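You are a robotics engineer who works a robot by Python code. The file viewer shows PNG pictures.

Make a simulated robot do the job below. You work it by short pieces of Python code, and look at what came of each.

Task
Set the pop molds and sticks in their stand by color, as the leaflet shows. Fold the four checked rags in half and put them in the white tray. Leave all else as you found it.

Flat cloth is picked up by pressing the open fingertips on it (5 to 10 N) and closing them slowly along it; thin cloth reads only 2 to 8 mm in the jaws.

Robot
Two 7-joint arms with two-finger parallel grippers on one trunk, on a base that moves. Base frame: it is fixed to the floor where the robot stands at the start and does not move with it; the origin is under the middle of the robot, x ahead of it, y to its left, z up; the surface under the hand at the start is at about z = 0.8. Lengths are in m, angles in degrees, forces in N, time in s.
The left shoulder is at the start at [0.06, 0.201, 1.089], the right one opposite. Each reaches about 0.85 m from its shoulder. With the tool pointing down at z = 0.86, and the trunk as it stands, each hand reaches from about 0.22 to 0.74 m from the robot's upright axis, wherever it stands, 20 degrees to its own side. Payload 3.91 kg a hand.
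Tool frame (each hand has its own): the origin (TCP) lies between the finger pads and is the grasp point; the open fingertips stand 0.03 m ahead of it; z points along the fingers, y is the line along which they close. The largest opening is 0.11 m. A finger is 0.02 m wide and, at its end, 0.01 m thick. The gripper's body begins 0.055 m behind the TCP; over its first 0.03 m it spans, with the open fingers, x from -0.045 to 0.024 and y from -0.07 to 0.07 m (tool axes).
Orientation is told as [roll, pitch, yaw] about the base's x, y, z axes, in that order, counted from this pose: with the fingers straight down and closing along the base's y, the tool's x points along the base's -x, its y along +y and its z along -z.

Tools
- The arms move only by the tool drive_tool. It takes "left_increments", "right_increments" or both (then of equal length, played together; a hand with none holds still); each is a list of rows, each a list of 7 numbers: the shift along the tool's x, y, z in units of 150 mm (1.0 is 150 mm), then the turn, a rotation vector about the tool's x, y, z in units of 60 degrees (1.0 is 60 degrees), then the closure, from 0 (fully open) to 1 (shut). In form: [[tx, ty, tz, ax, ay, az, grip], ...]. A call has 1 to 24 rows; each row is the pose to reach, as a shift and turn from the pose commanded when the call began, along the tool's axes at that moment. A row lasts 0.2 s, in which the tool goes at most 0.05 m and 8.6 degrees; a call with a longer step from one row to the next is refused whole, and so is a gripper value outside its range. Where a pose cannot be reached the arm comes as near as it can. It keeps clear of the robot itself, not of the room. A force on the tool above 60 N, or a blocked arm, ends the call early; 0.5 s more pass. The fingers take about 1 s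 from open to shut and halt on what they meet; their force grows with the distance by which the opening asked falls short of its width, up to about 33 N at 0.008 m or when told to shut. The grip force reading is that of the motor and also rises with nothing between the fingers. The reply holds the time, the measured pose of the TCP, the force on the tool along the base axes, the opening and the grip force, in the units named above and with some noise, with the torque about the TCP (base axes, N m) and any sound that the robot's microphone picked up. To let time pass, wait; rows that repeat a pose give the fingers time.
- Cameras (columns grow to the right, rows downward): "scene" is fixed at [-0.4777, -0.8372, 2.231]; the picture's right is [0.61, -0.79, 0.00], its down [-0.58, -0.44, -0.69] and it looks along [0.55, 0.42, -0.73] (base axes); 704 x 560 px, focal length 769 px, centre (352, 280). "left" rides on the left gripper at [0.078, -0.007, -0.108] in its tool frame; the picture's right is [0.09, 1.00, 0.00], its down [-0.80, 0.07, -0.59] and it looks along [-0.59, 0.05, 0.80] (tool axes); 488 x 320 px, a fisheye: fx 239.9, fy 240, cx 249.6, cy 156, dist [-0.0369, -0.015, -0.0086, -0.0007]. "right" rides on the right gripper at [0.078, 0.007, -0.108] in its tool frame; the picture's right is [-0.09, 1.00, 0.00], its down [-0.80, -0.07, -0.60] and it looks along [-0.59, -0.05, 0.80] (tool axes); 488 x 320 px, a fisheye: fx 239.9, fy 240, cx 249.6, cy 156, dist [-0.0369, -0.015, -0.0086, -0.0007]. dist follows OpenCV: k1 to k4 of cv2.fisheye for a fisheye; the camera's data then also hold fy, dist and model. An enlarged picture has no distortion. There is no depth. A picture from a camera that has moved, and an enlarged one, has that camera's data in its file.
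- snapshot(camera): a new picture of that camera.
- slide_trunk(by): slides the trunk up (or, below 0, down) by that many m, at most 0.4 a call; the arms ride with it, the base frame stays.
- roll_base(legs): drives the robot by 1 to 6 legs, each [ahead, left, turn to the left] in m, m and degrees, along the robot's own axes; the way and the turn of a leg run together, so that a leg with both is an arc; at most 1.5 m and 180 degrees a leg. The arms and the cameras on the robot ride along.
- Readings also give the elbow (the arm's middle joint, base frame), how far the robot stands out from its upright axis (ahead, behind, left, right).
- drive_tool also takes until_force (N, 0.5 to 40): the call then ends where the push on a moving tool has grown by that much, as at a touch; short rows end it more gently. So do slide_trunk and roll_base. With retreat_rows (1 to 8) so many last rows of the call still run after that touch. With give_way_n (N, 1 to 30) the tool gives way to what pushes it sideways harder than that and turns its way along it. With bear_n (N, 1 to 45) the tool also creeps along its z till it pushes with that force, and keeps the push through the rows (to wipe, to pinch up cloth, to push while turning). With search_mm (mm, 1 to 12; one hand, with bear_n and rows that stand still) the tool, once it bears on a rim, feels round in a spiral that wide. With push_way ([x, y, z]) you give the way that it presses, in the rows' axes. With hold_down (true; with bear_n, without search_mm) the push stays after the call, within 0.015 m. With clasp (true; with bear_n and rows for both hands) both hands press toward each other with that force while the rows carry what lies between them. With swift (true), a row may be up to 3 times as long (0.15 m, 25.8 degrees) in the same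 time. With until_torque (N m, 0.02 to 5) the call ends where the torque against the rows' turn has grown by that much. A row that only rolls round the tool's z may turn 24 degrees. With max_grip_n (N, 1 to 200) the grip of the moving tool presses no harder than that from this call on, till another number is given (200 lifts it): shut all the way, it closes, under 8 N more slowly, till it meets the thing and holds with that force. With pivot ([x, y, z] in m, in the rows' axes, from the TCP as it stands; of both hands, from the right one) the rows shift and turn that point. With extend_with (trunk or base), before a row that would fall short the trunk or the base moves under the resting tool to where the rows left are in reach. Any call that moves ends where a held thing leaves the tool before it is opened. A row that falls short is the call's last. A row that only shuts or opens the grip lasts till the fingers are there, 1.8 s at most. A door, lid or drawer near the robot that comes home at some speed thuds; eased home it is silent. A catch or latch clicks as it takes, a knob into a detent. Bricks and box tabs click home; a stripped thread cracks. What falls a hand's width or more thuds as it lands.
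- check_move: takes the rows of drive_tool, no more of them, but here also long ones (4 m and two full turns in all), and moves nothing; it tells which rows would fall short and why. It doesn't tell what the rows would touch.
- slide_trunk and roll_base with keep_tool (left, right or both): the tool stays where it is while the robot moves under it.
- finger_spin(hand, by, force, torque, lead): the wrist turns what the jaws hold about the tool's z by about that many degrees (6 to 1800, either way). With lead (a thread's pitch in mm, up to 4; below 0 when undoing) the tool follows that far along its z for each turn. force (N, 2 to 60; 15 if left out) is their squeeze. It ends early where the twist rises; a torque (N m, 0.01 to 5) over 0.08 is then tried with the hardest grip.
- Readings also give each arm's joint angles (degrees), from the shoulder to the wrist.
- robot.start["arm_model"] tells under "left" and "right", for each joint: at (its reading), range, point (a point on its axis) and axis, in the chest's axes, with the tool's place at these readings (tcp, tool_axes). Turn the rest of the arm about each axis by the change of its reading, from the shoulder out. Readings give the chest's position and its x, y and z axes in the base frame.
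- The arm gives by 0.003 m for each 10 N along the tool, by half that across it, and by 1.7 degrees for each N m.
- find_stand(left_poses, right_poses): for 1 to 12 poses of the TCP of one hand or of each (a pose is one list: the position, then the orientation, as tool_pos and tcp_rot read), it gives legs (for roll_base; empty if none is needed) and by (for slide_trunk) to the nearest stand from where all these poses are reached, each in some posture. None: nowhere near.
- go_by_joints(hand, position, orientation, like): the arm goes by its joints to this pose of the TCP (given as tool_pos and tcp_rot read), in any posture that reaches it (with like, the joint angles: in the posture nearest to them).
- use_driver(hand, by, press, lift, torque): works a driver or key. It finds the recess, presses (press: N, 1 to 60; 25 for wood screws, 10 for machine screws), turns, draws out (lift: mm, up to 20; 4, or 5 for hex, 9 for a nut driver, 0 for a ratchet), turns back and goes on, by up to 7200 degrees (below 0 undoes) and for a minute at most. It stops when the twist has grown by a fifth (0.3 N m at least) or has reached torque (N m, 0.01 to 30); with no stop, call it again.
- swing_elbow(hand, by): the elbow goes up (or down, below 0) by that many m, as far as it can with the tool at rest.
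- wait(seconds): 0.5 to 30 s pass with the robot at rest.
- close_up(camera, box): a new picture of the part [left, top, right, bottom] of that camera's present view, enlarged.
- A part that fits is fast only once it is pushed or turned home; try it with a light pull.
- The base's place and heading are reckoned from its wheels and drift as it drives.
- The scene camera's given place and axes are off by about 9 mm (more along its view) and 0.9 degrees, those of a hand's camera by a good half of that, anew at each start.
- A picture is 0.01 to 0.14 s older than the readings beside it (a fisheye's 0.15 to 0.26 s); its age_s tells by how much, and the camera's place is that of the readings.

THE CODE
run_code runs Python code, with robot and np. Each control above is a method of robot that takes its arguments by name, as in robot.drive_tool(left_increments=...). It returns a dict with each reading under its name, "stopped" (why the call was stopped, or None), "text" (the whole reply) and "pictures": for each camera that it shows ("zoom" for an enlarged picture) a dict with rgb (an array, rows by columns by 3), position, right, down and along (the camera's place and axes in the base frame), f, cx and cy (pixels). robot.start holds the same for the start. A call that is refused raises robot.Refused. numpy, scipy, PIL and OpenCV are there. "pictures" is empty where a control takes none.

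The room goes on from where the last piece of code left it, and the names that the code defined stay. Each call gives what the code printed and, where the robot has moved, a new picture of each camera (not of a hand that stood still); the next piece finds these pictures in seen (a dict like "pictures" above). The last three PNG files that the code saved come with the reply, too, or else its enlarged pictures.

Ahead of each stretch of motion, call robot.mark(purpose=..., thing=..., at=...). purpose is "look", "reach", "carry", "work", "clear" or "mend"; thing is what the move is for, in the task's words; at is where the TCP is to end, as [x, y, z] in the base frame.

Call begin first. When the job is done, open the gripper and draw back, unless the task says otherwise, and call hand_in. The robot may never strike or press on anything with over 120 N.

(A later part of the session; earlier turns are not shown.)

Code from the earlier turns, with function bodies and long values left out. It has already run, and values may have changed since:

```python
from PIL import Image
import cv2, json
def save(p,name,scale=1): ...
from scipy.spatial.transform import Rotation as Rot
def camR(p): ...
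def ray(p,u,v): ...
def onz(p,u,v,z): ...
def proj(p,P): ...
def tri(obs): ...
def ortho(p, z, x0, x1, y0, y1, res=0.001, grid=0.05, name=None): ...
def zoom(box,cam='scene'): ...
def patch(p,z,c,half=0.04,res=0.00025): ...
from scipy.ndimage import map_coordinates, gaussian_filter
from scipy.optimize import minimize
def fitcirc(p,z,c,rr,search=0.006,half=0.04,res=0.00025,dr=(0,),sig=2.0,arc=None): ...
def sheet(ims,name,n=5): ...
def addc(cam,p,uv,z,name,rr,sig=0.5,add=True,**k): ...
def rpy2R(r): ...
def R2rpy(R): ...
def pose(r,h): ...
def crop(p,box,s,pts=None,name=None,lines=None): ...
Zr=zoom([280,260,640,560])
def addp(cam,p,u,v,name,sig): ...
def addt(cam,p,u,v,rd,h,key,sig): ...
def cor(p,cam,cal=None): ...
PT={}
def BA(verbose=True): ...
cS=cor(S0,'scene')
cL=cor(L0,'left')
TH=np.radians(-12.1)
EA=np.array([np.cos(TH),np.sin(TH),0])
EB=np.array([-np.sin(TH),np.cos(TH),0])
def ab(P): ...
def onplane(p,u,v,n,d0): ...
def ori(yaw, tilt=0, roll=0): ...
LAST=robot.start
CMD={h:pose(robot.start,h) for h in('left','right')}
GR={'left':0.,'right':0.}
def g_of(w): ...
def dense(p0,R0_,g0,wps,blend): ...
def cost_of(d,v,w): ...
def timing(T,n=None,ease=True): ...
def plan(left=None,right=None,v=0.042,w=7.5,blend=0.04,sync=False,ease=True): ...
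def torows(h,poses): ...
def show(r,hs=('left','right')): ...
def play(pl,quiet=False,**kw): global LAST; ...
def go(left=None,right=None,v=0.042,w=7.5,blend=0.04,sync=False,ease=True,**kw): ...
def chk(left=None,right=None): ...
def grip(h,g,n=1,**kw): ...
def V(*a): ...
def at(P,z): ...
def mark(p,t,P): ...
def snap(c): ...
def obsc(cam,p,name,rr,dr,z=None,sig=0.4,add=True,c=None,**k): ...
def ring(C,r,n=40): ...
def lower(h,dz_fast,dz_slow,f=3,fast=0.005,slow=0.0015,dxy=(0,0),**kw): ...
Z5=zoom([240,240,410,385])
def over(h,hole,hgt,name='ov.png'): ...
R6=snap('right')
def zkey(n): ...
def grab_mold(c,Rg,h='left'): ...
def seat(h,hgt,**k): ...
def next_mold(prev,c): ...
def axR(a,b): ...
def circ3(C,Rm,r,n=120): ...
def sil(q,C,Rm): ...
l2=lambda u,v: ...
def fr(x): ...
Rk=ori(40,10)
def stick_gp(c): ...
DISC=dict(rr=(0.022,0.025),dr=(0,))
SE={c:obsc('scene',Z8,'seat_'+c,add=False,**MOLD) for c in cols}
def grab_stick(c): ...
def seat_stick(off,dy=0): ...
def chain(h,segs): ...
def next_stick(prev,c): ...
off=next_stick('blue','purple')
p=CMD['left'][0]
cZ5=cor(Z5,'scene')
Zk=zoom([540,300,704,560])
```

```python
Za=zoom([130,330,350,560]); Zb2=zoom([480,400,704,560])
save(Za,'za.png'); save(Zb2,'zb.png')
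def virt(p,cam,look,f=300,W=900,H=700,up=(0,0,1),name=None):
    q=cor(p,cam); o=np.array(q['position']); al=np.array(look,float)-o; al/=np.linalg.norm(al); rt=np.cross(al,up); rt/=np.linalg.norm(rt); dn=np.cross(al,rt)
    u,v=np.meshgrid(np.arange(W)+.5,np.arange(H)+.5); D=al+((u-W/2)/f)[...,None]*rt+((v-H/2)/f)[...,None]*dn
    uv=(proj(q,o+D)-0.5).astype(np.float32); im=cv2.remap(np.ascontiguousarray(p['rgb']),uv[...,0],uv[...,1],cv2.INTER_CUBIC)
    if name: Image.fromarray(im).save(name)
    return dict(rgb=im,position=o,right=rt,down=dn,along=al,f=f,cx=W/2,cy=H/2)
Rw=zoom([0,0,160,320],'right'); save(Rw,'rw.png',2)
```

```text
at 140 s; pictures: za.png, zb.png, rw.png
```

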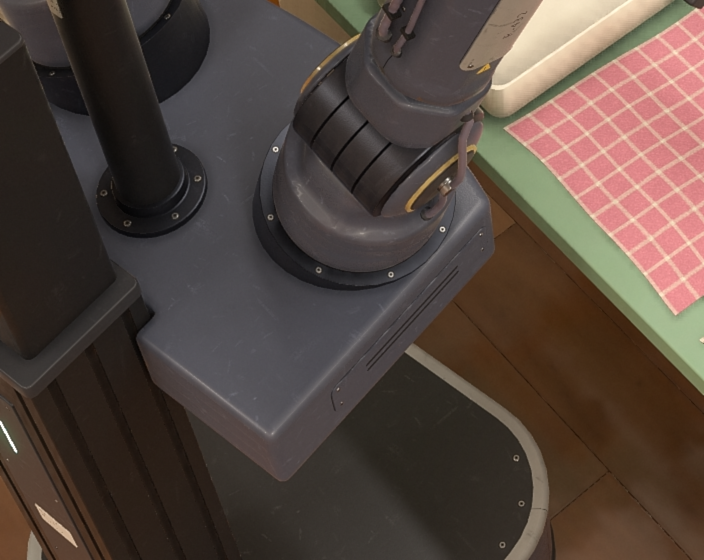

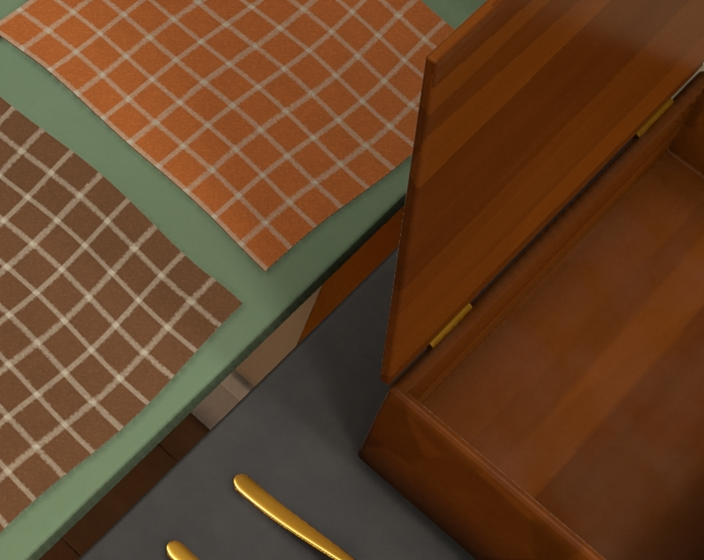

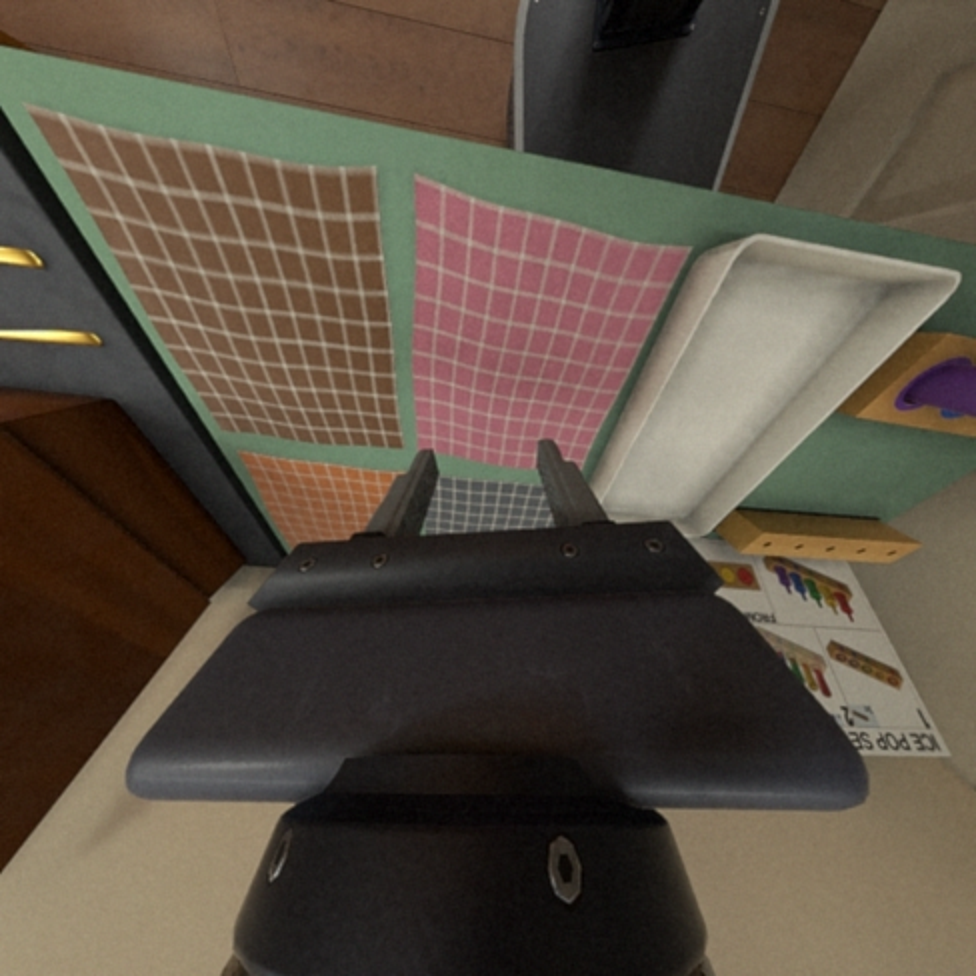

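```python
qa=cor(Za,'scene');qb=cor(Zb2,'scene');qw=cor(Rw,'right')
for n,a,b in [('knife1',(240,483),(98,341)),('knife2',(173,549),(38,260)),('chest bottom',(360,455),(113,402))]:
    X,e=tri([(qb,*a),(qw,b[0]/2,b[1]/2)]); print(n,ab(X),e)
X,_=tri([(qb,360,455),(qw,56.5,201)]); zc=X[2]
print('side table edge',ab(onz(qb,90,555,zc)),ab(onz(qb,395,255,zc)))
aX=ab(X)[0]
print('chest top corner',ab(onplane(qb,390,385,EA,aX)),'lid top',ab(onplane(qb,430,58,EA,aX)))
print('table right edge',ab(onz(qb,405,180,.8)),ab(onz(qb,0,530,.8)),ab(onz(qw,0,90/2,.8)))
for z in(0.88,0.90,0.92): print('platform top',z,onz(qa,272,435,z),onz(qa,490,207,z),onz(qa,330,40,z))
Pp=onz(qa,272,435,0.90); print('platform bottom',onplane(qa,284,481,V(1,0,0),Pp[0]))
for z in (0.15,0.2,0.25,0.3): print('base',z,onz(qa,415,345,z),onz(qa,548,500,z),onz(qw,515/2,140/2,z),onz(qw,718/2,188/2,z))
print('tray', [ab(onz(qw,u/2,v/2,0.847)) for u,v in[(750,234),(962,272),(706,535)]], ab(onz(cZ5,*proj(cZ5,V(0.571,-0.190,0.847)),0.847)))
print('leg',ab(onz(cL,735/3,130/3,0)),ab(onz(cL,215/3,70/3,0)))
print('ring',[ (n,ab(PT[n])) for n in PT if n.startswith('rag')])
# overhang
for dep in (0,0.15,0.3,0.35): print(dep,ab(onplane(cS,500,104,EA,0.862-dep)))
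```

```text
knife1 [ 0.4233 -0.682   0.7999] [0.0010310801355941407, 0.0010310801355939648]
knife2 [ 0.3595 -0.6816  0.7996] [0.0001723130154378066, 0.0001723130154376934]
chest bottom [ 0.4932 -0.7196  0.8013] [0.0016039139967872187, 0.001603913996787228]
side table edge [ 0.3182 -0.6513  0.8013] [ 0.6215 -0.6504  0.8013]
chest top corner [ 0.4932 -0.7165  0.8875] lid top [ 0.4932 -0.6618  1.171 ]
table right edge [ 0.6738 -0.6205  0.8   ] [ 0.2896 -0.6048  0.8   ] [ 0.2648 -0.6167  0.8   ]
platform top 0.88 [-0.1133 -0.2106  0.88  ] [ 0.1454 -0.2147  0.88  ] [0.1962 0.0157 0.88  ]
platform top 0.9 [-0.1187 -0.2198  0.9   ] [ 0.1362 -0.2239  0.9   ] [0.1862 0.0031 0.9   ]
platform top 0.92 [-0.124 -0.229  0.92 ] [ 0.127  -0.2331  0.92  ] [ 0.1763 -0.0095  0.92  ]
platform bottom [-0.1187 -0.2159  0.8158]
base 0.15 [0.2727 0.0677 0.15  ] [ 0.2144 -0.1869  0.15  ] [-0.0477 -0.2288  0.15  ] [0.0736 0.2993 0.15  ]
base 0.2 [0.2548 0.046  0.2   ] [ 0.1978 -0.2024  0.2   ] [-0.0299 -0.2339  0.2   ] [0.085  0.2664 0.2   ]
base 0.25 [0.2368 0.0243 0.25  ] [ 0.1812 -0.218   0.25  ] [-0.0121 -0.2389  0.25  ] [0.0964 0.2335 0.25  ]
base 0.3 [0.2188 0.0027 0.3   ] [ 0.1647 -0.2335  0.3   ] [ 0.0057 -0.2439  0.3   ] [0.1078 0.2006 0.3   ]
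tray [array([ 0.2775, -0.0673,  0.847 ]), array([0.2758, 0.1188, 0.847 ]), array([0.5901, 0.1313, 0.847 ])] [ 0.5981 -0.0661  0.847 ]
leg [0.2823 0.4629 0.    ] [ 0.2978 -0.5735  0.    ]
ring [('rag_g_nl', array([ 0.549 , -0.0841,  0.8008])), ('rag_g_fl', array([ 0.8017, -0.083 ,  0.8004])), ('rag_g_fr', array([ 0.8019, -0.3306,  0.8034])), ('rag_g_nr', array([ 0.5565, -0.3324,  0.7996])), ('rag_p_fl', array([ 0.5293, -0.0907,  0.8004])), ('rag_p_nl', array([ 0.278 , -0.0799,  0.8004])), ('rag_p_nr', array([ 0.2684, -0.327 ,  0.8004])), ('rag_p_fr', array([ 0.5165, -0.3399,  0.8003])), ('rag_o_nl', array([ 0.5567, -0.3525,  0.8002])), ('rag_o_fl', array([ 0.8067, -0.3633,  0.8004])), ('rag_o_nr', array([ 0.5505, -0.6   ,  0.7998])), ('rag_b_fl', array([ 0.5178, -0.3589,  0.8004])), ('rag_b_nl', array([ 0.2667, -0.3568,  0.8004])), ('rag_b_nr', array([ 0.2709, -0.6064,  0.8004])), ('rag_b_fr', array([ 0.5184, -0.606 ,  0.7999]))]
0 [ 0.862  -0.0676  1.2691]
0.15 [ 0.712  -0.178   1.3939]
0.3 [ 0.562  -0.2883  1.5187]
0.35 [ 0.512  -0.3251  1.5603]
at 140 s; pictures: none, as the robot has not moved
```

```python
def W(a,b,z): return a*EA+b*EB+V(0,0,z)
def orthoT(q,z,a0,a1,b0,b1,res=0.001,T=None,mask=None):
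    A,B=np.meshgrid(a1-np.arange(int(round((a1-a0)/res)))*res,b1-np.arange(int(round((b1-b0)/res)))*res,indexing='ij')
    P=A[...,None]*EA+B[...,None]*EB+V(0,0,z)
    if T is not None: P=T(P)
    uv=(proj(q,P)-0.5).astype(np.float32); im=cv2.remap(np.ascontiguousarray(q['rgb']),uv[...,0],uv[...,1],cv2.INTER_CUBIC)
    if mask is not None: return im,cv2.remap(mask,uv[...,0],uv[...,1],cv2.INTER_NEAREST)
    return im
def gridT(im,a0,a1,b0,b1,res,step=0.05,pts=()):
    im=im.copy(); ov=im.copy()
    for g in np.arange(np.ceil(a0/step)*step,a1,step):
        r=int(round((a1-g)/res)); cv2.line(ov,(0,r),(im.shape[1],r),(0,255,255),1); [cv2.putText(x,'%.2f'%g,(2,r-2),0,0.38,(255,255,255),1) for x in(im,ov)]
    for g in np.arange(np.ceil(b0/step)*step,b1,step):
        c=int(round((b1-g)/res)); cv2.line(ov,(c,0),(c,im.shape[0]),(0,255,255),1); [cv2.putText(x,'%.2f'%g,(c+2,12),0,0.38,(255,255,255),1) for x in(im,ov)]
    im=cv2.addWeighted(im,0.75,ov,0.25,0)
    for a,b in pts: cv2.drawMarker(im,(int(round((b1-b)/res)),int(round((a1-a)/res))),(255,255,0),0,12,2)
    return im
cZr=cor(Zr,'scene')
box=(0.24,0.85,-0.63,-0.05)
Image.fromarray(gridT(orthoT(cZr,0.801,*box,res=0.0005),*box,0.0005)).save('rags.png')
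def Tori(yaw,tilt=0,roll=0): return ori(yaw+np.degrees(TH),tilt,roll)
def hyp(a0,b0,seq):
    # poses in table frame for a stand (a0,b0) square to the table -> as if from the present stand
    out={}
    for h in seq: out[h]=[(V(a-a0,b-b0,z),ori(y,0,rl)) for a,b,z,y,rl in seq[h]]
    return chk(**out)
def seqs(ac,bc,s=0.09):
    L=[(ac,bc+s,0.95,-90,0),(ac,bc+s,0.832,-90,0),(ac,bc+s,1.0,-90,0)];R=[(ac,bc-s,0.95,-90,0),(ac,bc-s,0.832,-90,0),(ac,bc-s,1.0,-90,0)]
    for f in(0.25,0.5,0.75,1.0):
        a=ac+(0.437-ac)*f;b=bc+(0.085-bc)*f;t=np.radians(90*f)
        L.append((a-s*np.sin(t),b+s*np.cos(t),1.0,-90+90*f,0));R.append((a+s*np.sin(t),b-s*np.cos(t),1.0,-90+90*f,0))
    for b,z,rl in((0.085,0.94,0),(0.03,0.88,10),(-0.02,0.84,15),(-0.03,0.95,10)):
        L.append((0.437-s,b,z,0,rl));R.append((0.437+s,b,z,0,rl))
    return dict(left=L,right=R)
for n,(ac,bc) in dict(pink=(0.398,-0.209),gray=(0.678,-0.208),brown=(0.394,-0.482)).items():
    print(n); hyp(0.035,-0.14,seqs(ac,bc))
```

```text
pink
every row is in reach
gray
every row is in reach
brown
every row is in reach
at 140 s; pictures: scene, rags.png
```

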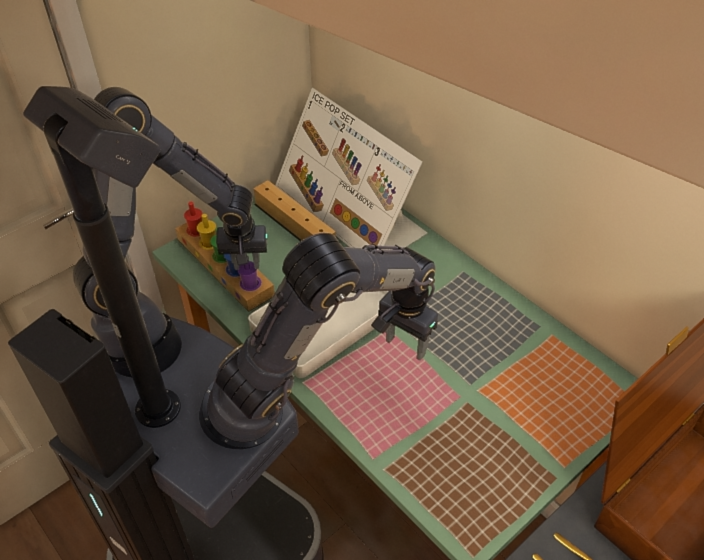

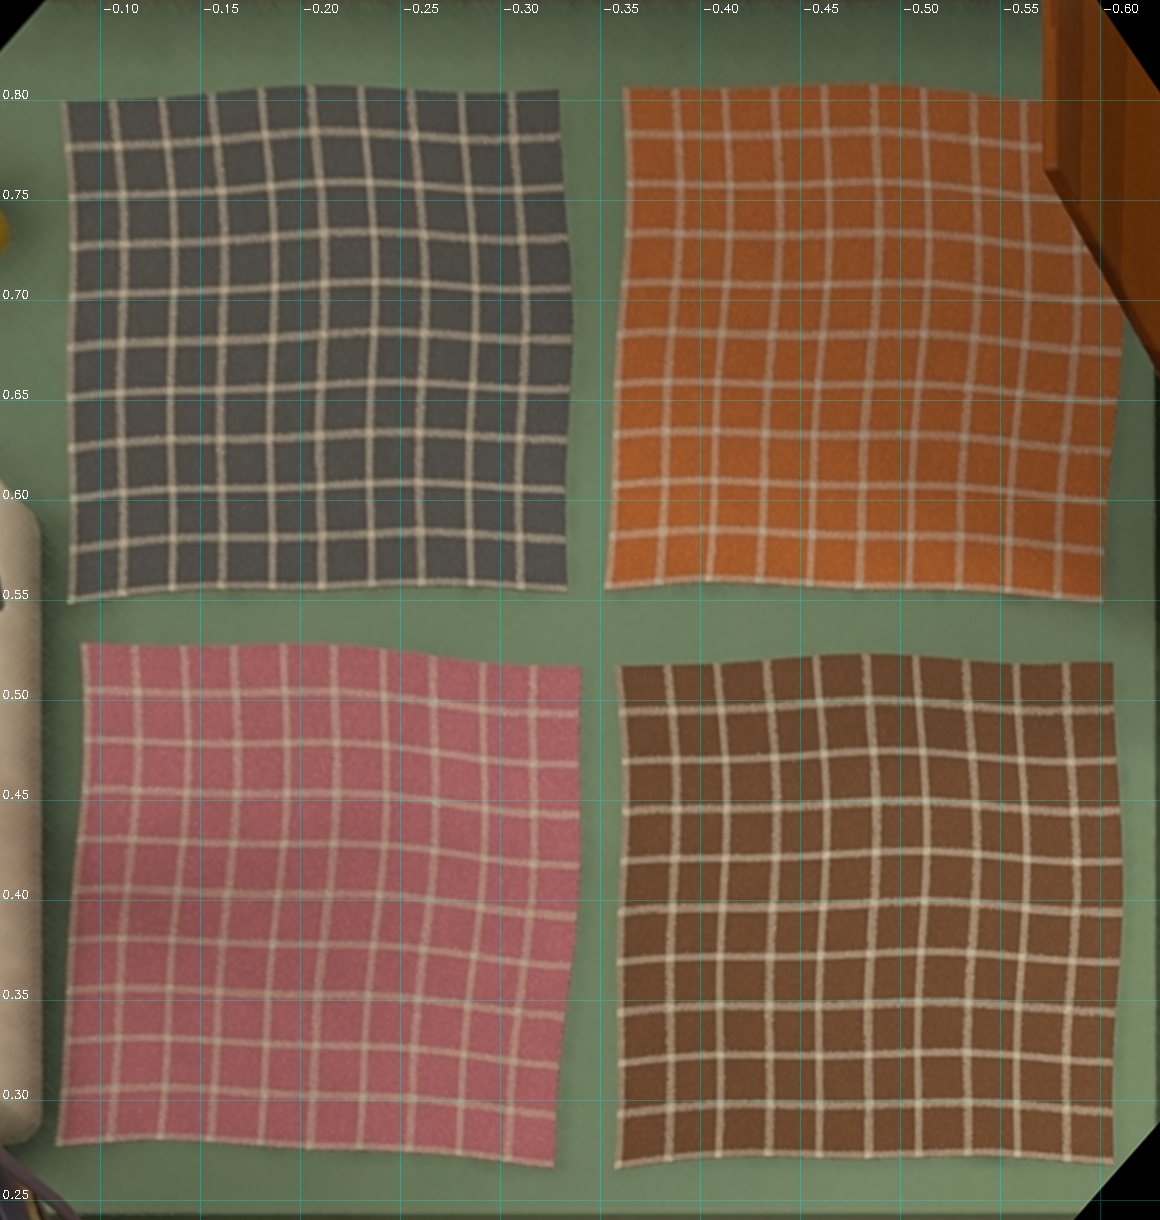

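```python
MID=dict(pink=((0.404,-0.123),(0.3935,-0.303)),gray=((0.677,-0.120),(0.680,-0.300)),brown=((0.394,-0.395),(0.394,-0.575)),orange=((0.682,-0.395),(0.675,-0.575)))
def ragyaw(c):
    (al,bl),(ar,br)=MID[c]; return -90-np.degrees(np.arctan2(al-ar,bl-br))
a0,b0=0.032,-0.14
(al,bl),(ar,br)=MID['pink']; y=ragyaw('pink'); print(y)
p=CMD['left'][0]
Lw=[(at(p,1.0),None,None,0.02),(V(al-a0,bl-b0,0.99),ori(y+25),g_of(0.045),0.03),(V(al-a0,bl-b0,0.94),ori(y))]
Rw_=[(V(ar-a0,br-b0-0.02,0.97),ori(y+15),g_of(0.045)),(V(ar-a0,br-b0,0.94),ori(y))]
pl=plan(left=Lw,right=Rw_); print(len(pl['left']))
print(robot.check_move(**{h+'_increments':torows(h,pl[h][:24]) for h in pl})['text'])
for i in range(0,len(pl['left']),2): print(pl['left'][i][0],R2rpy(pl['left'][i][1]).round(),pl['right'][i][0],R2rpy(pl['right'][i][1]).round())
```

```text
-93.33847054376436
21
every row is in reach
[0.385  0.1352 0.9517] [  0. -10.  40.] [ 0.3601 -0.3251  0.999 ] [ 0.  0. -3.]
[0.3839 0.1256 0.9973] [  1. -10.  34.] [ 0.3602 -0.3082  0.9955] [  0.   0. -12.]
[0.3825 0.1126 0.9981] [ 2. -9. 19.] [ 0.3604 -0.2903  0.9919] [  0.   0. -21.]
[0.3807 0.0964 0.9967] [ 2. -7.  4.] [ 0.3606 -0.2725  0.9883] [  0.   0. -31.]
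[0.379  0.0803 0.9954] [  3.  -6. -11.] [ 0.3608 -0.2547  0.9846] [  0.   0. -40.]
[0.3772 0.0641 0.994 ] [  3.  -4. -25.] [ 0.361  -0.2369  0.981 ] [  0.   0. -50.]
[0.3754 0.048  0.9926] [  2.  -2. -40.] [ 0.3611 -0.2191  0.9774] [  0.   0. -59.]
[0.374  0.0348 0.9902] [  1.  -1. -55.] [ 0.3613 -0.2049  0.9737] [  0.   0. -69.]
[0.3729 0.0249 0.9848] [  0.   0. -70.] [ 0.3614 -0.1945  0.9701] [  0.   0. -78.]
[0.372  0.017  0.9578] [  0.   0. -84.] [ 0.3615 -0.1706  0.9514] [  0.   0. -88.]
[0.372 0.017 0.94 ] [  0.   0. -93.] [ 0.3615 -0.163   0.94  ] [  0.   0. -93.]
at 140 s; pictures: scene
```

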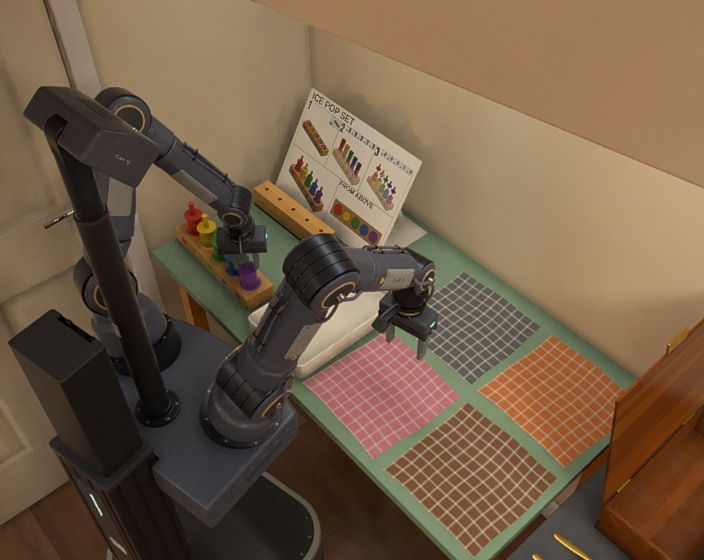

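```python
mark('reach','pink checked rag',W(al,bl,0.83))
r=play(pl)
assert not r['bad']
Lpre=snap('left'); Rpre=snap('right'); Spre=snap('scene'); RDpre=r
def roll_to(a,b,head=np.degrees(TH),**kw):
    global LAST
    x,y,hd=LAST['robot x, y, heading']; d=W(a,b,0)[:2]-V(x,y); turn=head-hd; m=np.radians(hd+turn/2)
    leg=np.array([[np.cos(m),np.sin(m)],[-np.sin(m),np.cos(m)]])@d
    r=robot.roll_base(legs=[[float(leg[0]),float(leg[1]),float(turn)]],**kw); LAST=r
    for h in CMD: CMD[h]=pose(r,h)
    show(r); x,y,hd=r['robot x, y, heading']; print('base',ab(V(x,y)),hd,'leg',leg); return r
r=roll_to(a0,b0)
```

```text
t 144.4 stopped None
  left [0.3715 0.0176 0.9394] [0.0, -0.3, -93.6] F [-0.2, -0.5, 0.5] w 0.0448 gf 0.1 elb [0.288, 0.253, 1.335] q [-8.9, 43.0, 28.9, 112.1, -47.7, 52.2, -22.9]
  right [ 0.3629 -0.1648  0.9386] [-0.1, 0.0, -92.9] F [0.4, -0.3, -0.1] w 0.0467 gf 0.1 elb [0.196, -0.243, 1.397] q [-25.9, 26.5, -18.8, 123.6, -19.9, 35.9, 118.2]
  | left joints allow a turn about the tool's z of: [160.0, -280.0] | right joints allow a turn about the tool's z of: [130.0, -330.0]
t 146.1 stopped None
  left [ 0.3695 -0.2066  0.9402] [-0.1, 0.0, -105.9] F [0.0, -0.2, 0.2] w 0.0448 gf 0.0 elb [0.337, 0.041, 1.335] q [-9.1, 43.0, 28.9, 111.8, -47.6, 52.7, -23.0]
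  right [ 0.3211 -0.383   0.9387] [-0.1, 0.1, -105.2] F [0.1, -0.5, 0.2] w 0.0467 gf 0.0 elb [0.141, -0.423, 1.397] q [-25.8, 26.5, -18.8, 123.6, -19.9, 35.9, 118.1]
base [ 0.0291 -0.1406] -12.6 leg [ 0.0176 -0.1427]
at 146 s; pictures: scene, right, left
```

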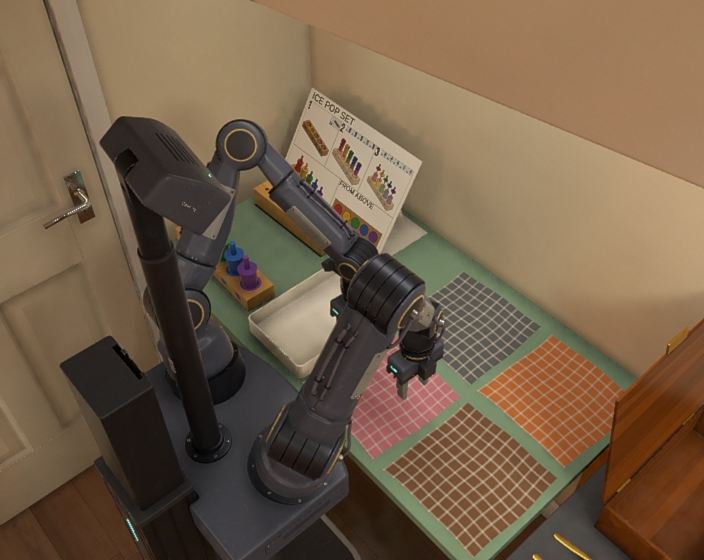

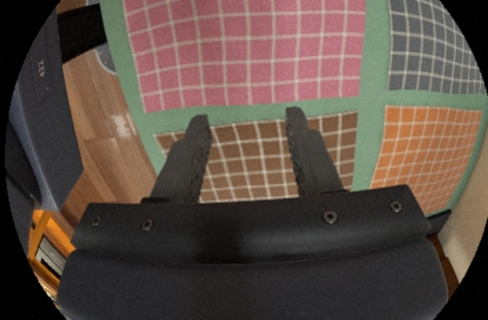

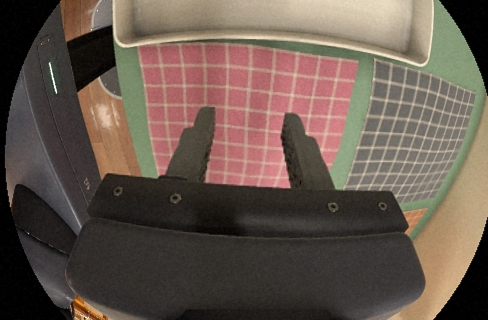

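```python
def handmask(P,h,w):
    q=cor(P,h); t,Q=pose(LAST,h); m=np.zeros((320,488),np.uint8); cv2.circle(m,(250,156),225,255,-1); m[172:]=0; m[:3]=0
    for s in(-1,1):
        pts=np.array([t+Q@V(x,s*y,z) for x in(-.014,.014) for y in(w/2-.003,w/2+.022) for z in(-.05,.034)])
        cv2.fillConvexPoly(m,cv2.convexHull(np.round(proj(q,pts)).astype(np.int32)),0)
    return m
def hp_(im): g=np.log(im.astype(np.float32).mean(-1)+10); return gaussian_filter(g,1.0)-gaussian_filter(g,6)
DR=np.zeros(3) # told = Rz(th)*(world-c)+c+(da,db)
def told(P,d=None):
    d=DR if d is None else d; c=W(0.45,-0.25,0); P=np.asarray(P,float)
    return (P-c)@Rot.from_euler('z',d[2]).as_matrix().T+c+W(d[0],d[1],0)
def register(items,ref=None,z=0.801,name='reg.png',show_=True):
    ref=ref or cZr; D=[]
    for h,P,box in items:
        D.append((cor(P,h),handmask(P,h,LAST[h+'_gripper_width']),box,hp_(orthoT(ref,z,*box))))
    def sc(d):
        s=0
        for q,m,box,tp in D:
            im,mm=orthoT(q,z,*box,T=lambda P:told(P,d),mask=m); k=cv2.erode(mm,np.ones((9,9),np.uint8))>0; a=hp_(im)[k]; b=tp[k]; s+=(a*b).sum()/np.sqrt((a*a).sum()*(b*b).sum())
        return -s/len(D)
    best=min(((sc(DR+V(i,j,0)),i,j) for i in np.arange(-.009,.0091,.003) for j in np.arange(-.009,.0091,.003)))
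    x0=DR+V(best[1],best[2],0); s=minimize(sc,x0,method='Nelder-Mead',options=dict(initial_simplex=np.vstack([x0,x0+np.diag([.001,.001,.005])]),xatol=5e-5,fatol=1e-4))
    print('drift mm',s.x[:2]*1000,'deg',np.degrees(s.x[2]),'corr',-s.fun)
    if show_: sheet([cv2.resize(cv2.addWeighted(orthoT(q,z,*box,T=lambda P:told(P,s.x)),.5,orthoT(ref,z,*box),.5,0),None,fx=2,fy=2) for q,m,box,tp in D],name)
    return s.x
La=snap('left');Ra=snap('right')
register([('left',La,(0.26,0.60,-0.26,-0.095))],show_=False); register([('right',Ra,(0.26,0.60,-0.45,-0.15))],show_=False)
DR=register([('left',La,(0.26,0.60,-0.26,-0.095)),('right',Ra,(0.26,0.60,-0.45,-0.15))])
Rw2=zoom([0,100,160,320],'right'); save(Rw2,'rw.png',2)
Image.fromarray(gridT(orthoT(cor(La,'left'),0.847,0.22,0.66,-0.15,0.05,res=0.0005,T=told),0.22,0.66,-0.15,0.05,0.0005)).save('tray.png')
```

```text
drift mm [-1.7975 -4.3842] deg -0.39163228525189275 corr 0.9388812184333801
drift mm [-0.5514 -6.2278] deg -0.4644860244030605 corr 0.9060012102127075
drift mm [-1.1983 -5.3527] deg -0.19065001740426007 corr 0.8545308113098145
at 146 s; pictures: reg.png, rw.png, tray.png
```

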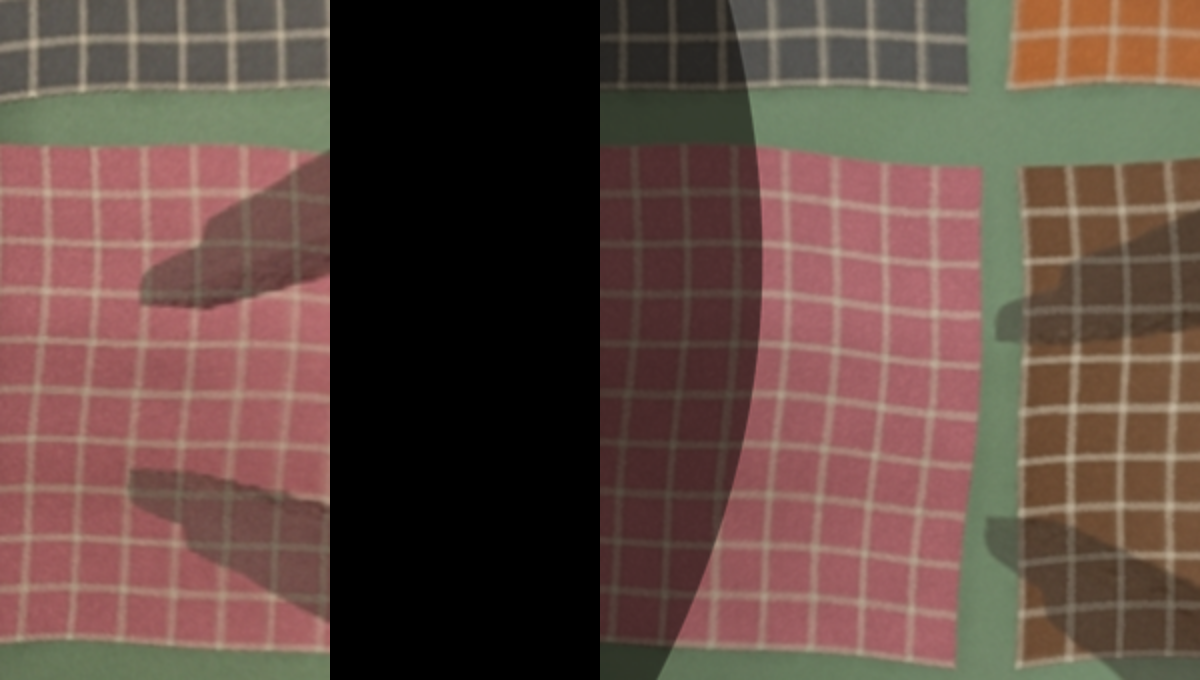

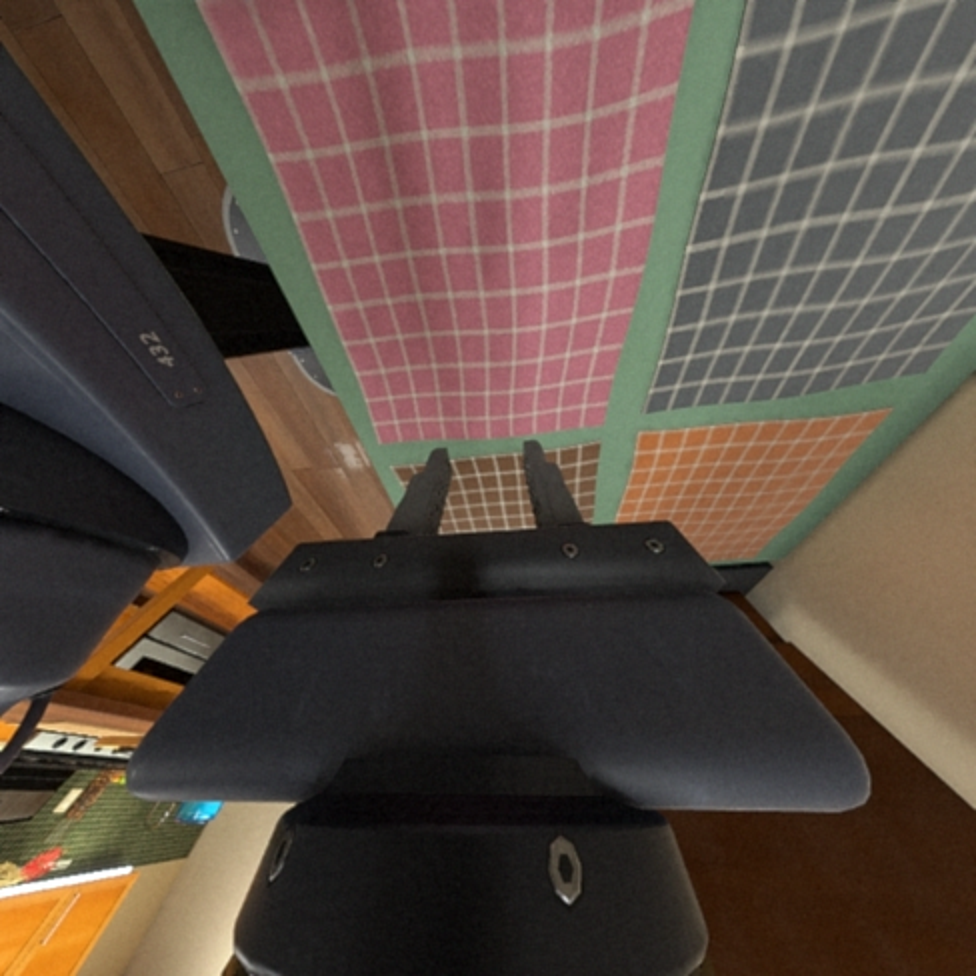

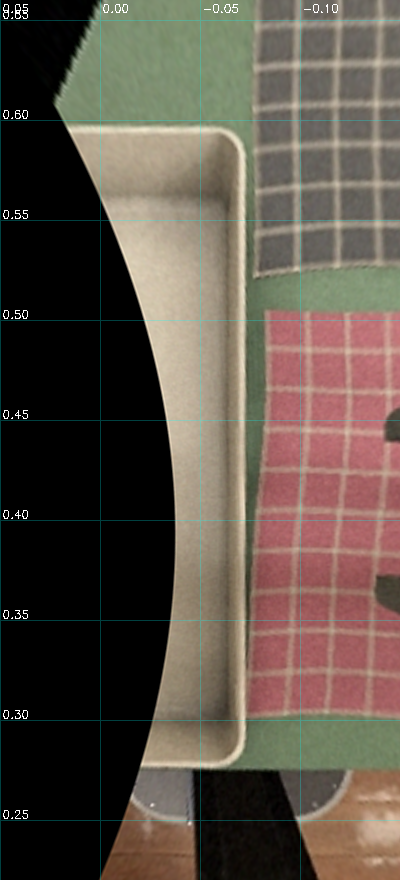

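```python
DR[2]=np.radians(-0.4)
def TW(a,b,z): return told(W(a,b,z))
def TO(yaw,roll=0,tilt=0): return Rot.from_euler('z',DR[2]).as_matrix()@Tori(yaw,tilt,roll)
def pinch(c,w0=0.045,bear=7):
    (al,bl),(ar,br)=MID[c]; y=ragyaw(c)
    r=go(left=[(TW(al,bl,0.837),TO(y),g_of(w0))],right=[(TW(ar,br,0.837),TO(y),g_of(w0))],v=0.028,max_grip_n=200)
    assert not r['bad']
    gs=[g_of(w0)]*4+[g_of(w) for w in np.linspace(w0,0.014,6)[1:]]+[1.0]*3
    r=play({h:[(*CMD[h],g) for g in gs] for h in('left','right')},bear_n=bear)
    return r
mark('work','pink checked rag',TW(al,bl,0.832))
r=pinch('pink')
save(snap('left'),'l.png',2); save(snap('right'),'r.png',2); save(zoom([300,300,480,470]),'z.png')
```

```text
t 147.7 stopped None
  left [ 0.3677 -0.2092  0.8367] [-0.1, 0.0, -105.9] F [-0.2, -0.3, 0.3] w 0.0448 gf 0.1 elb [0.375, -0.013, 1.286] q [-12.5, 56.8, 17.8, 111.9, -60.6, 38.9, -13.3]
  right [ 0.3192 -0.383   0.8367] [-0.2, 0.0, -105.7] F [0.2, -0.3, 0.2] w 0.0467 gf 0.0 elb [0.237, -0.402, 1.343] q [-21.0, 45.3, -20.8, 124.1, -20.1, 15.6, 118.7]
  | left joints allow a turn about the tool's z of: [170.0, -290.0] | right joints allow a turn about the tool's z of: [130.0, -340.0]
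t 152.1 stopped None
  left [ 0.3683 -0.2096  0.8314] [0.1, 0.0, -106.1] F [0.6, 0.9, 7.3] w 0.0023 gf 33.4 elb [0.376, -0.017, 1.283] q [-12.9, 57.6, 17.0, 111.6, -61.3, 38.1, -12.9]
  right [ 0.3183 -0.3825  0.8315] [-0.2, -0.1, -105.8] F [-1.8, 0.1, 6.3] w 0.0023 gf 32.6 elb [0.242, -0.399, 1.339] q [-21.0, 46.5, -21.0, 123.9, -19.8, 14.7, 118.6]
  | left joints allow a turn about the tool's z of: [170.0, -290.0] | right joints allow a turn about the tool's z of: [130.0, -340.0]
at 152 s; pictures: scene, right, left, l.png, r.png, z.png
```

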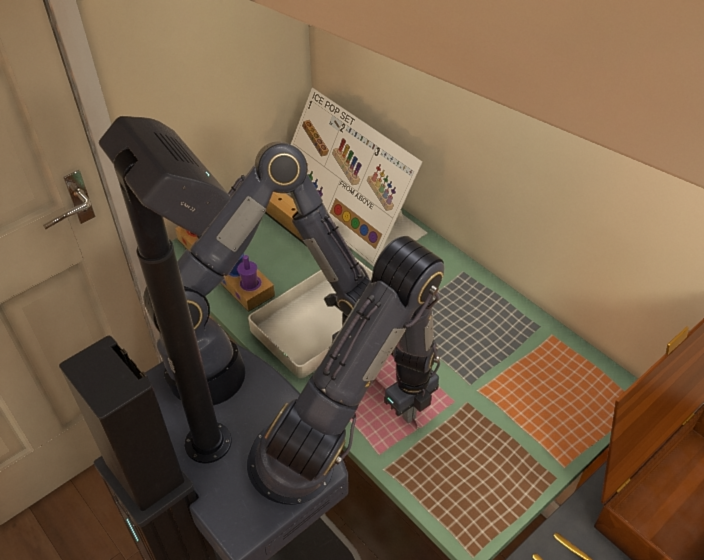

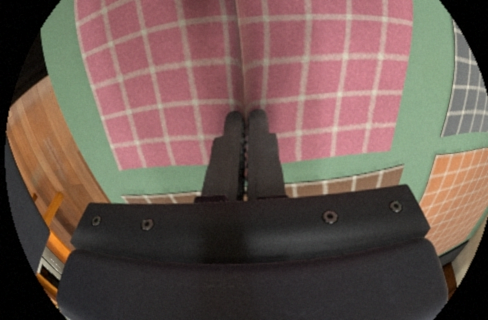

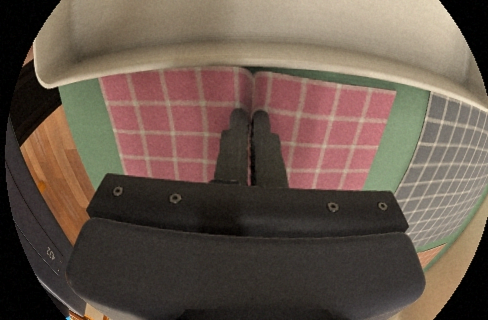

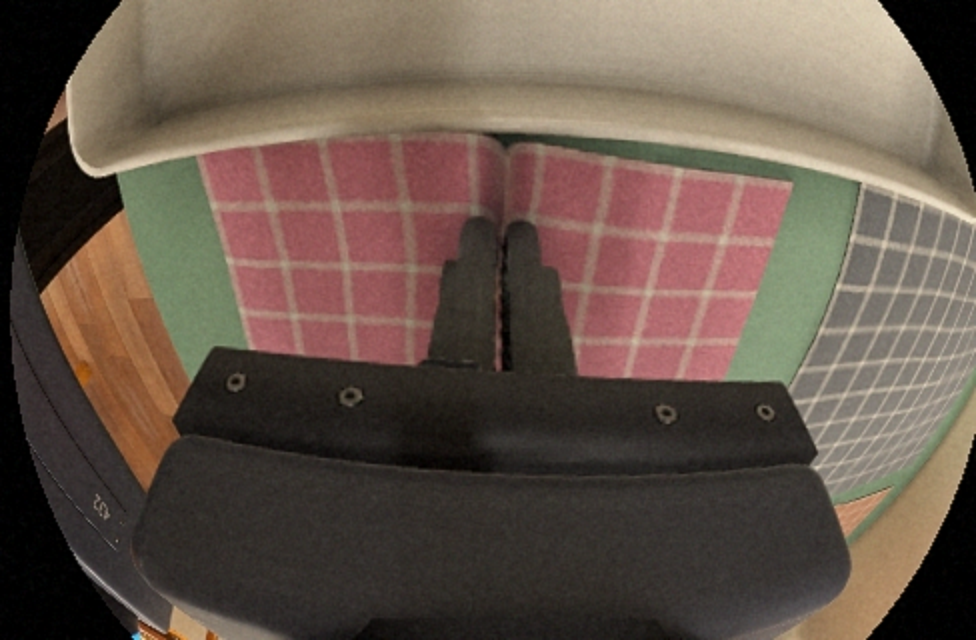

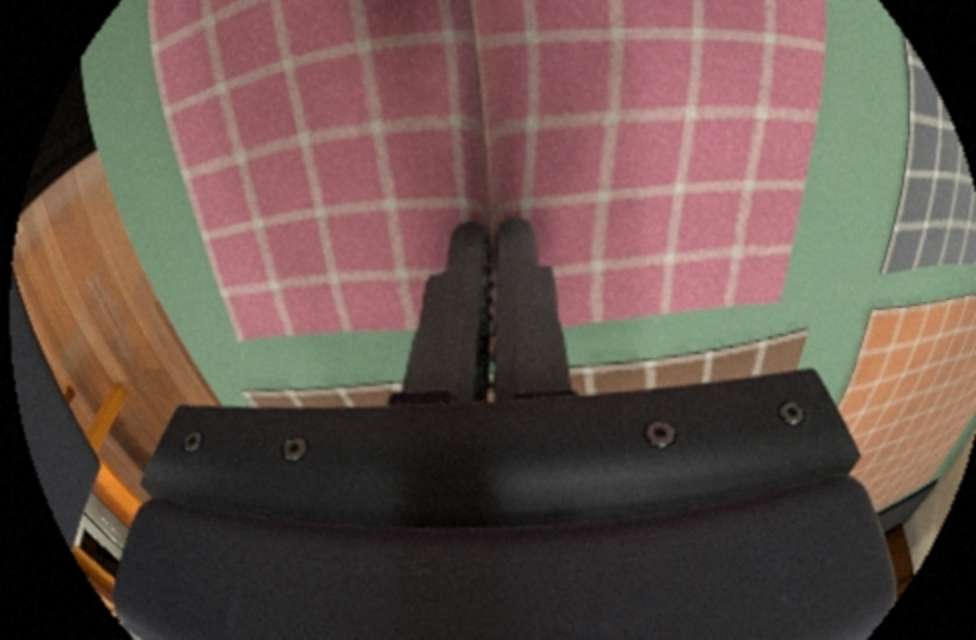

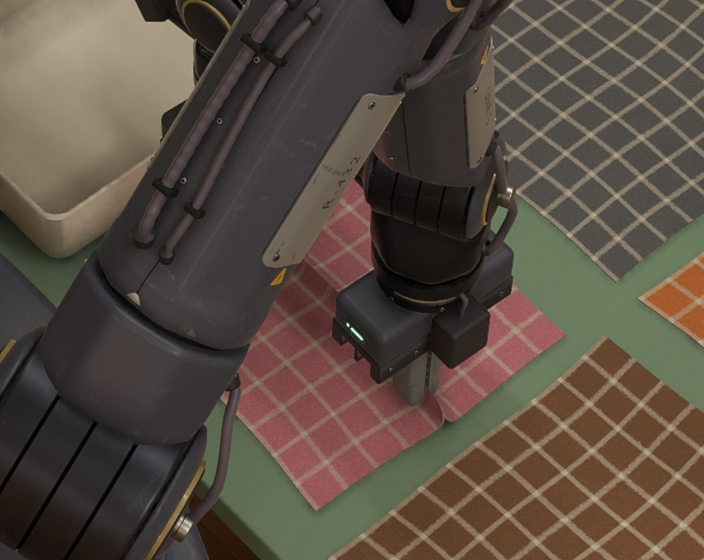

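```python
(al,bl),(ar,br)=MID['pink']; y=ragyaw('pink')
mark('work','pink checked rag',TW(al,bl,1.0))
r=play({h:chain(h,[([(TW(a,b,0.845),TO(y))],dict(v=0.007,ease=False)),([(TW(a,b,1.0),TO(y))],dict(v=0.022))])[h] for h,(a,b) in zip(('left','right'),MID['pink'])})
save(snap('left'),'l.png',2); save(snap('right'),'r.png',2); save(zoom([300,270,480,440]),'z.png')
```

```text
t 154.9 stopped None
  left [ 0.3677 -0.2093  0.9976] [0.1, 0.0, -105.6] F [-0.8, -0.5, -0.2] w 0.0023 gf 33.2 elb [0.309, 0.056, 1.359] q [-10.4, 36.3, 31.7, 108.9, -39.8, 60.1, -27.6]
  right [ 0.3186 -0.383   0.9985] [-0.1, 0.0, -105.8] F [0.2, -0.2, -0.6] w 0.0023 gf 33.4 elb [0.089, -0.429, 1.412] q [-32.3, 17.5, -21.6, 120.8, -17.9, 48.3, 117.4]
  | left joints allow a turn about the tool's z of: [160.0, -280.0] | right joints allow a turn about the tool's z of: [130.0, -310.0]
at 156 s; pictures: scene, right, left, l.png, r.png, z.png
```

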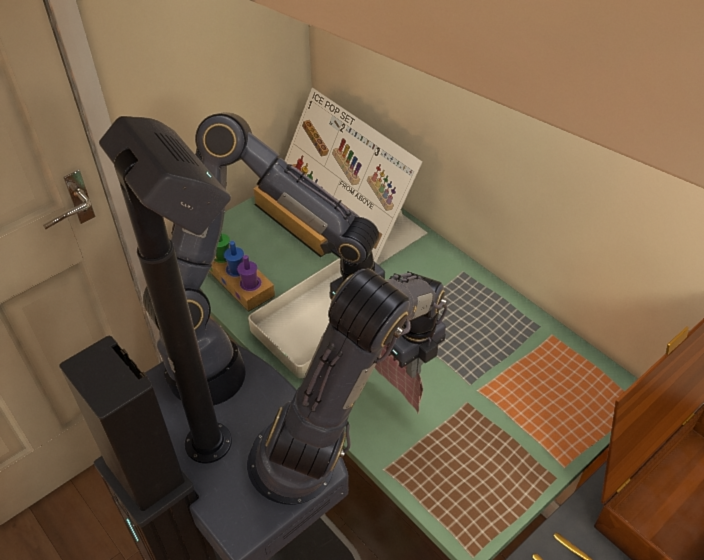

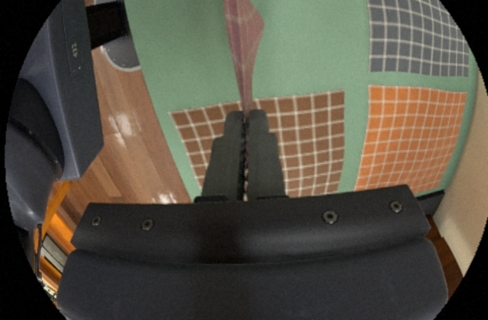

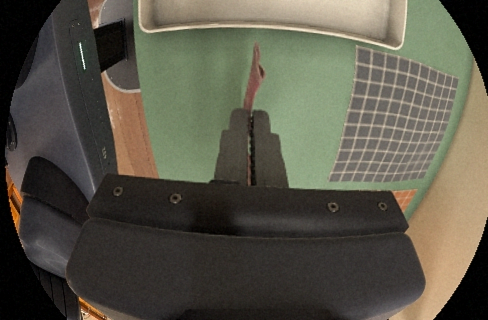

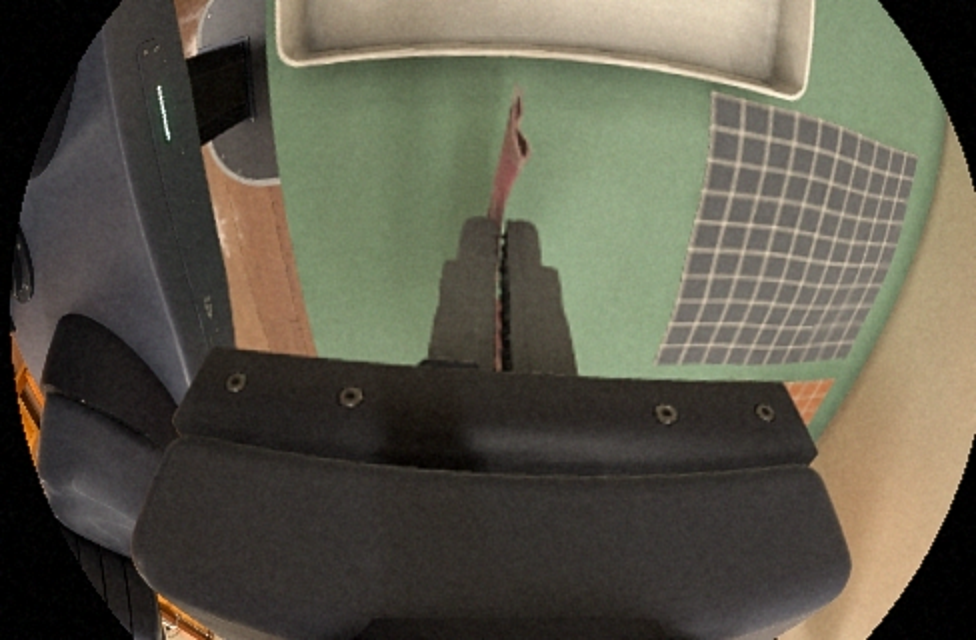

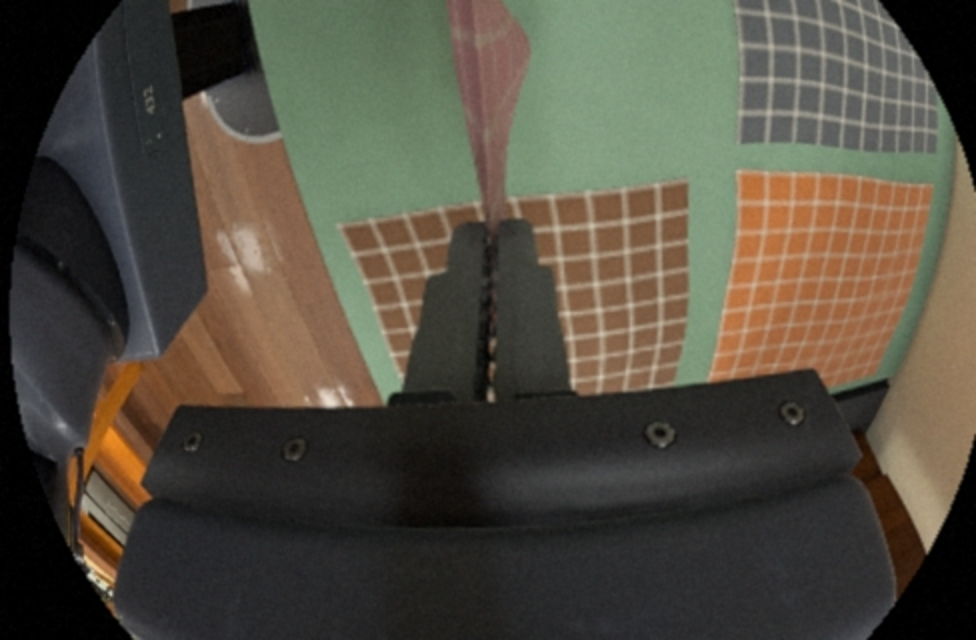

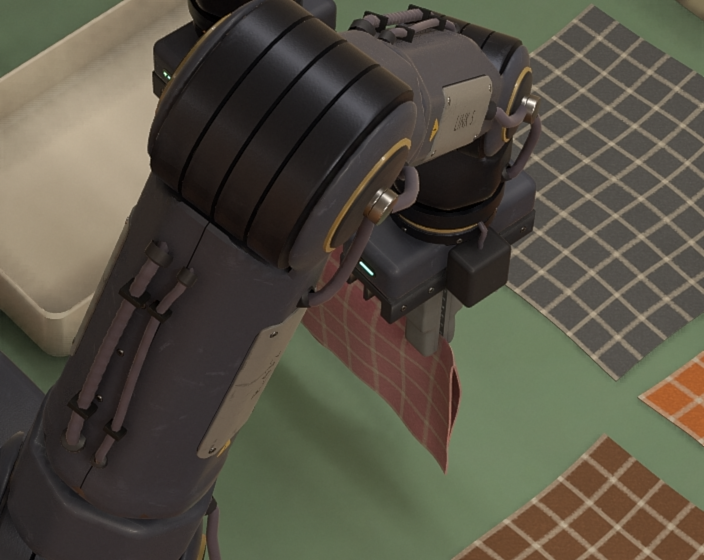

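```python
Zh=zoom([300,270,480,440]); q=cor(Zh,'scene')
print('bottom corner',ab(onplane(q,446,473,EA,0.391)),'top',ab(onplane(q,447,343,EA,0.391)))
Zt=zoom([240,250,370,385]); box=(0.24,0.64,-0.12,0.2)
a=gridT(orthoT(cor(Zt,'scene'),0.847,*box,res=0.0005),*box,0.0005); b=gridT(orthoT(cor(R6,'right'),0.847,*box,res=0.0005),*box,0.0005); c=gridT(orthoT(cor(Rpre,'right'),0.847,*box,res=0.0005),*box,0.0005)
sheet([a,b,c],'tray.png')
```

```text
bottom corner [ 0.391  -0.3308  0.8518] top [ 0.391  -0.3214  0.9828]
at 156 s; pictures: tray.png
```

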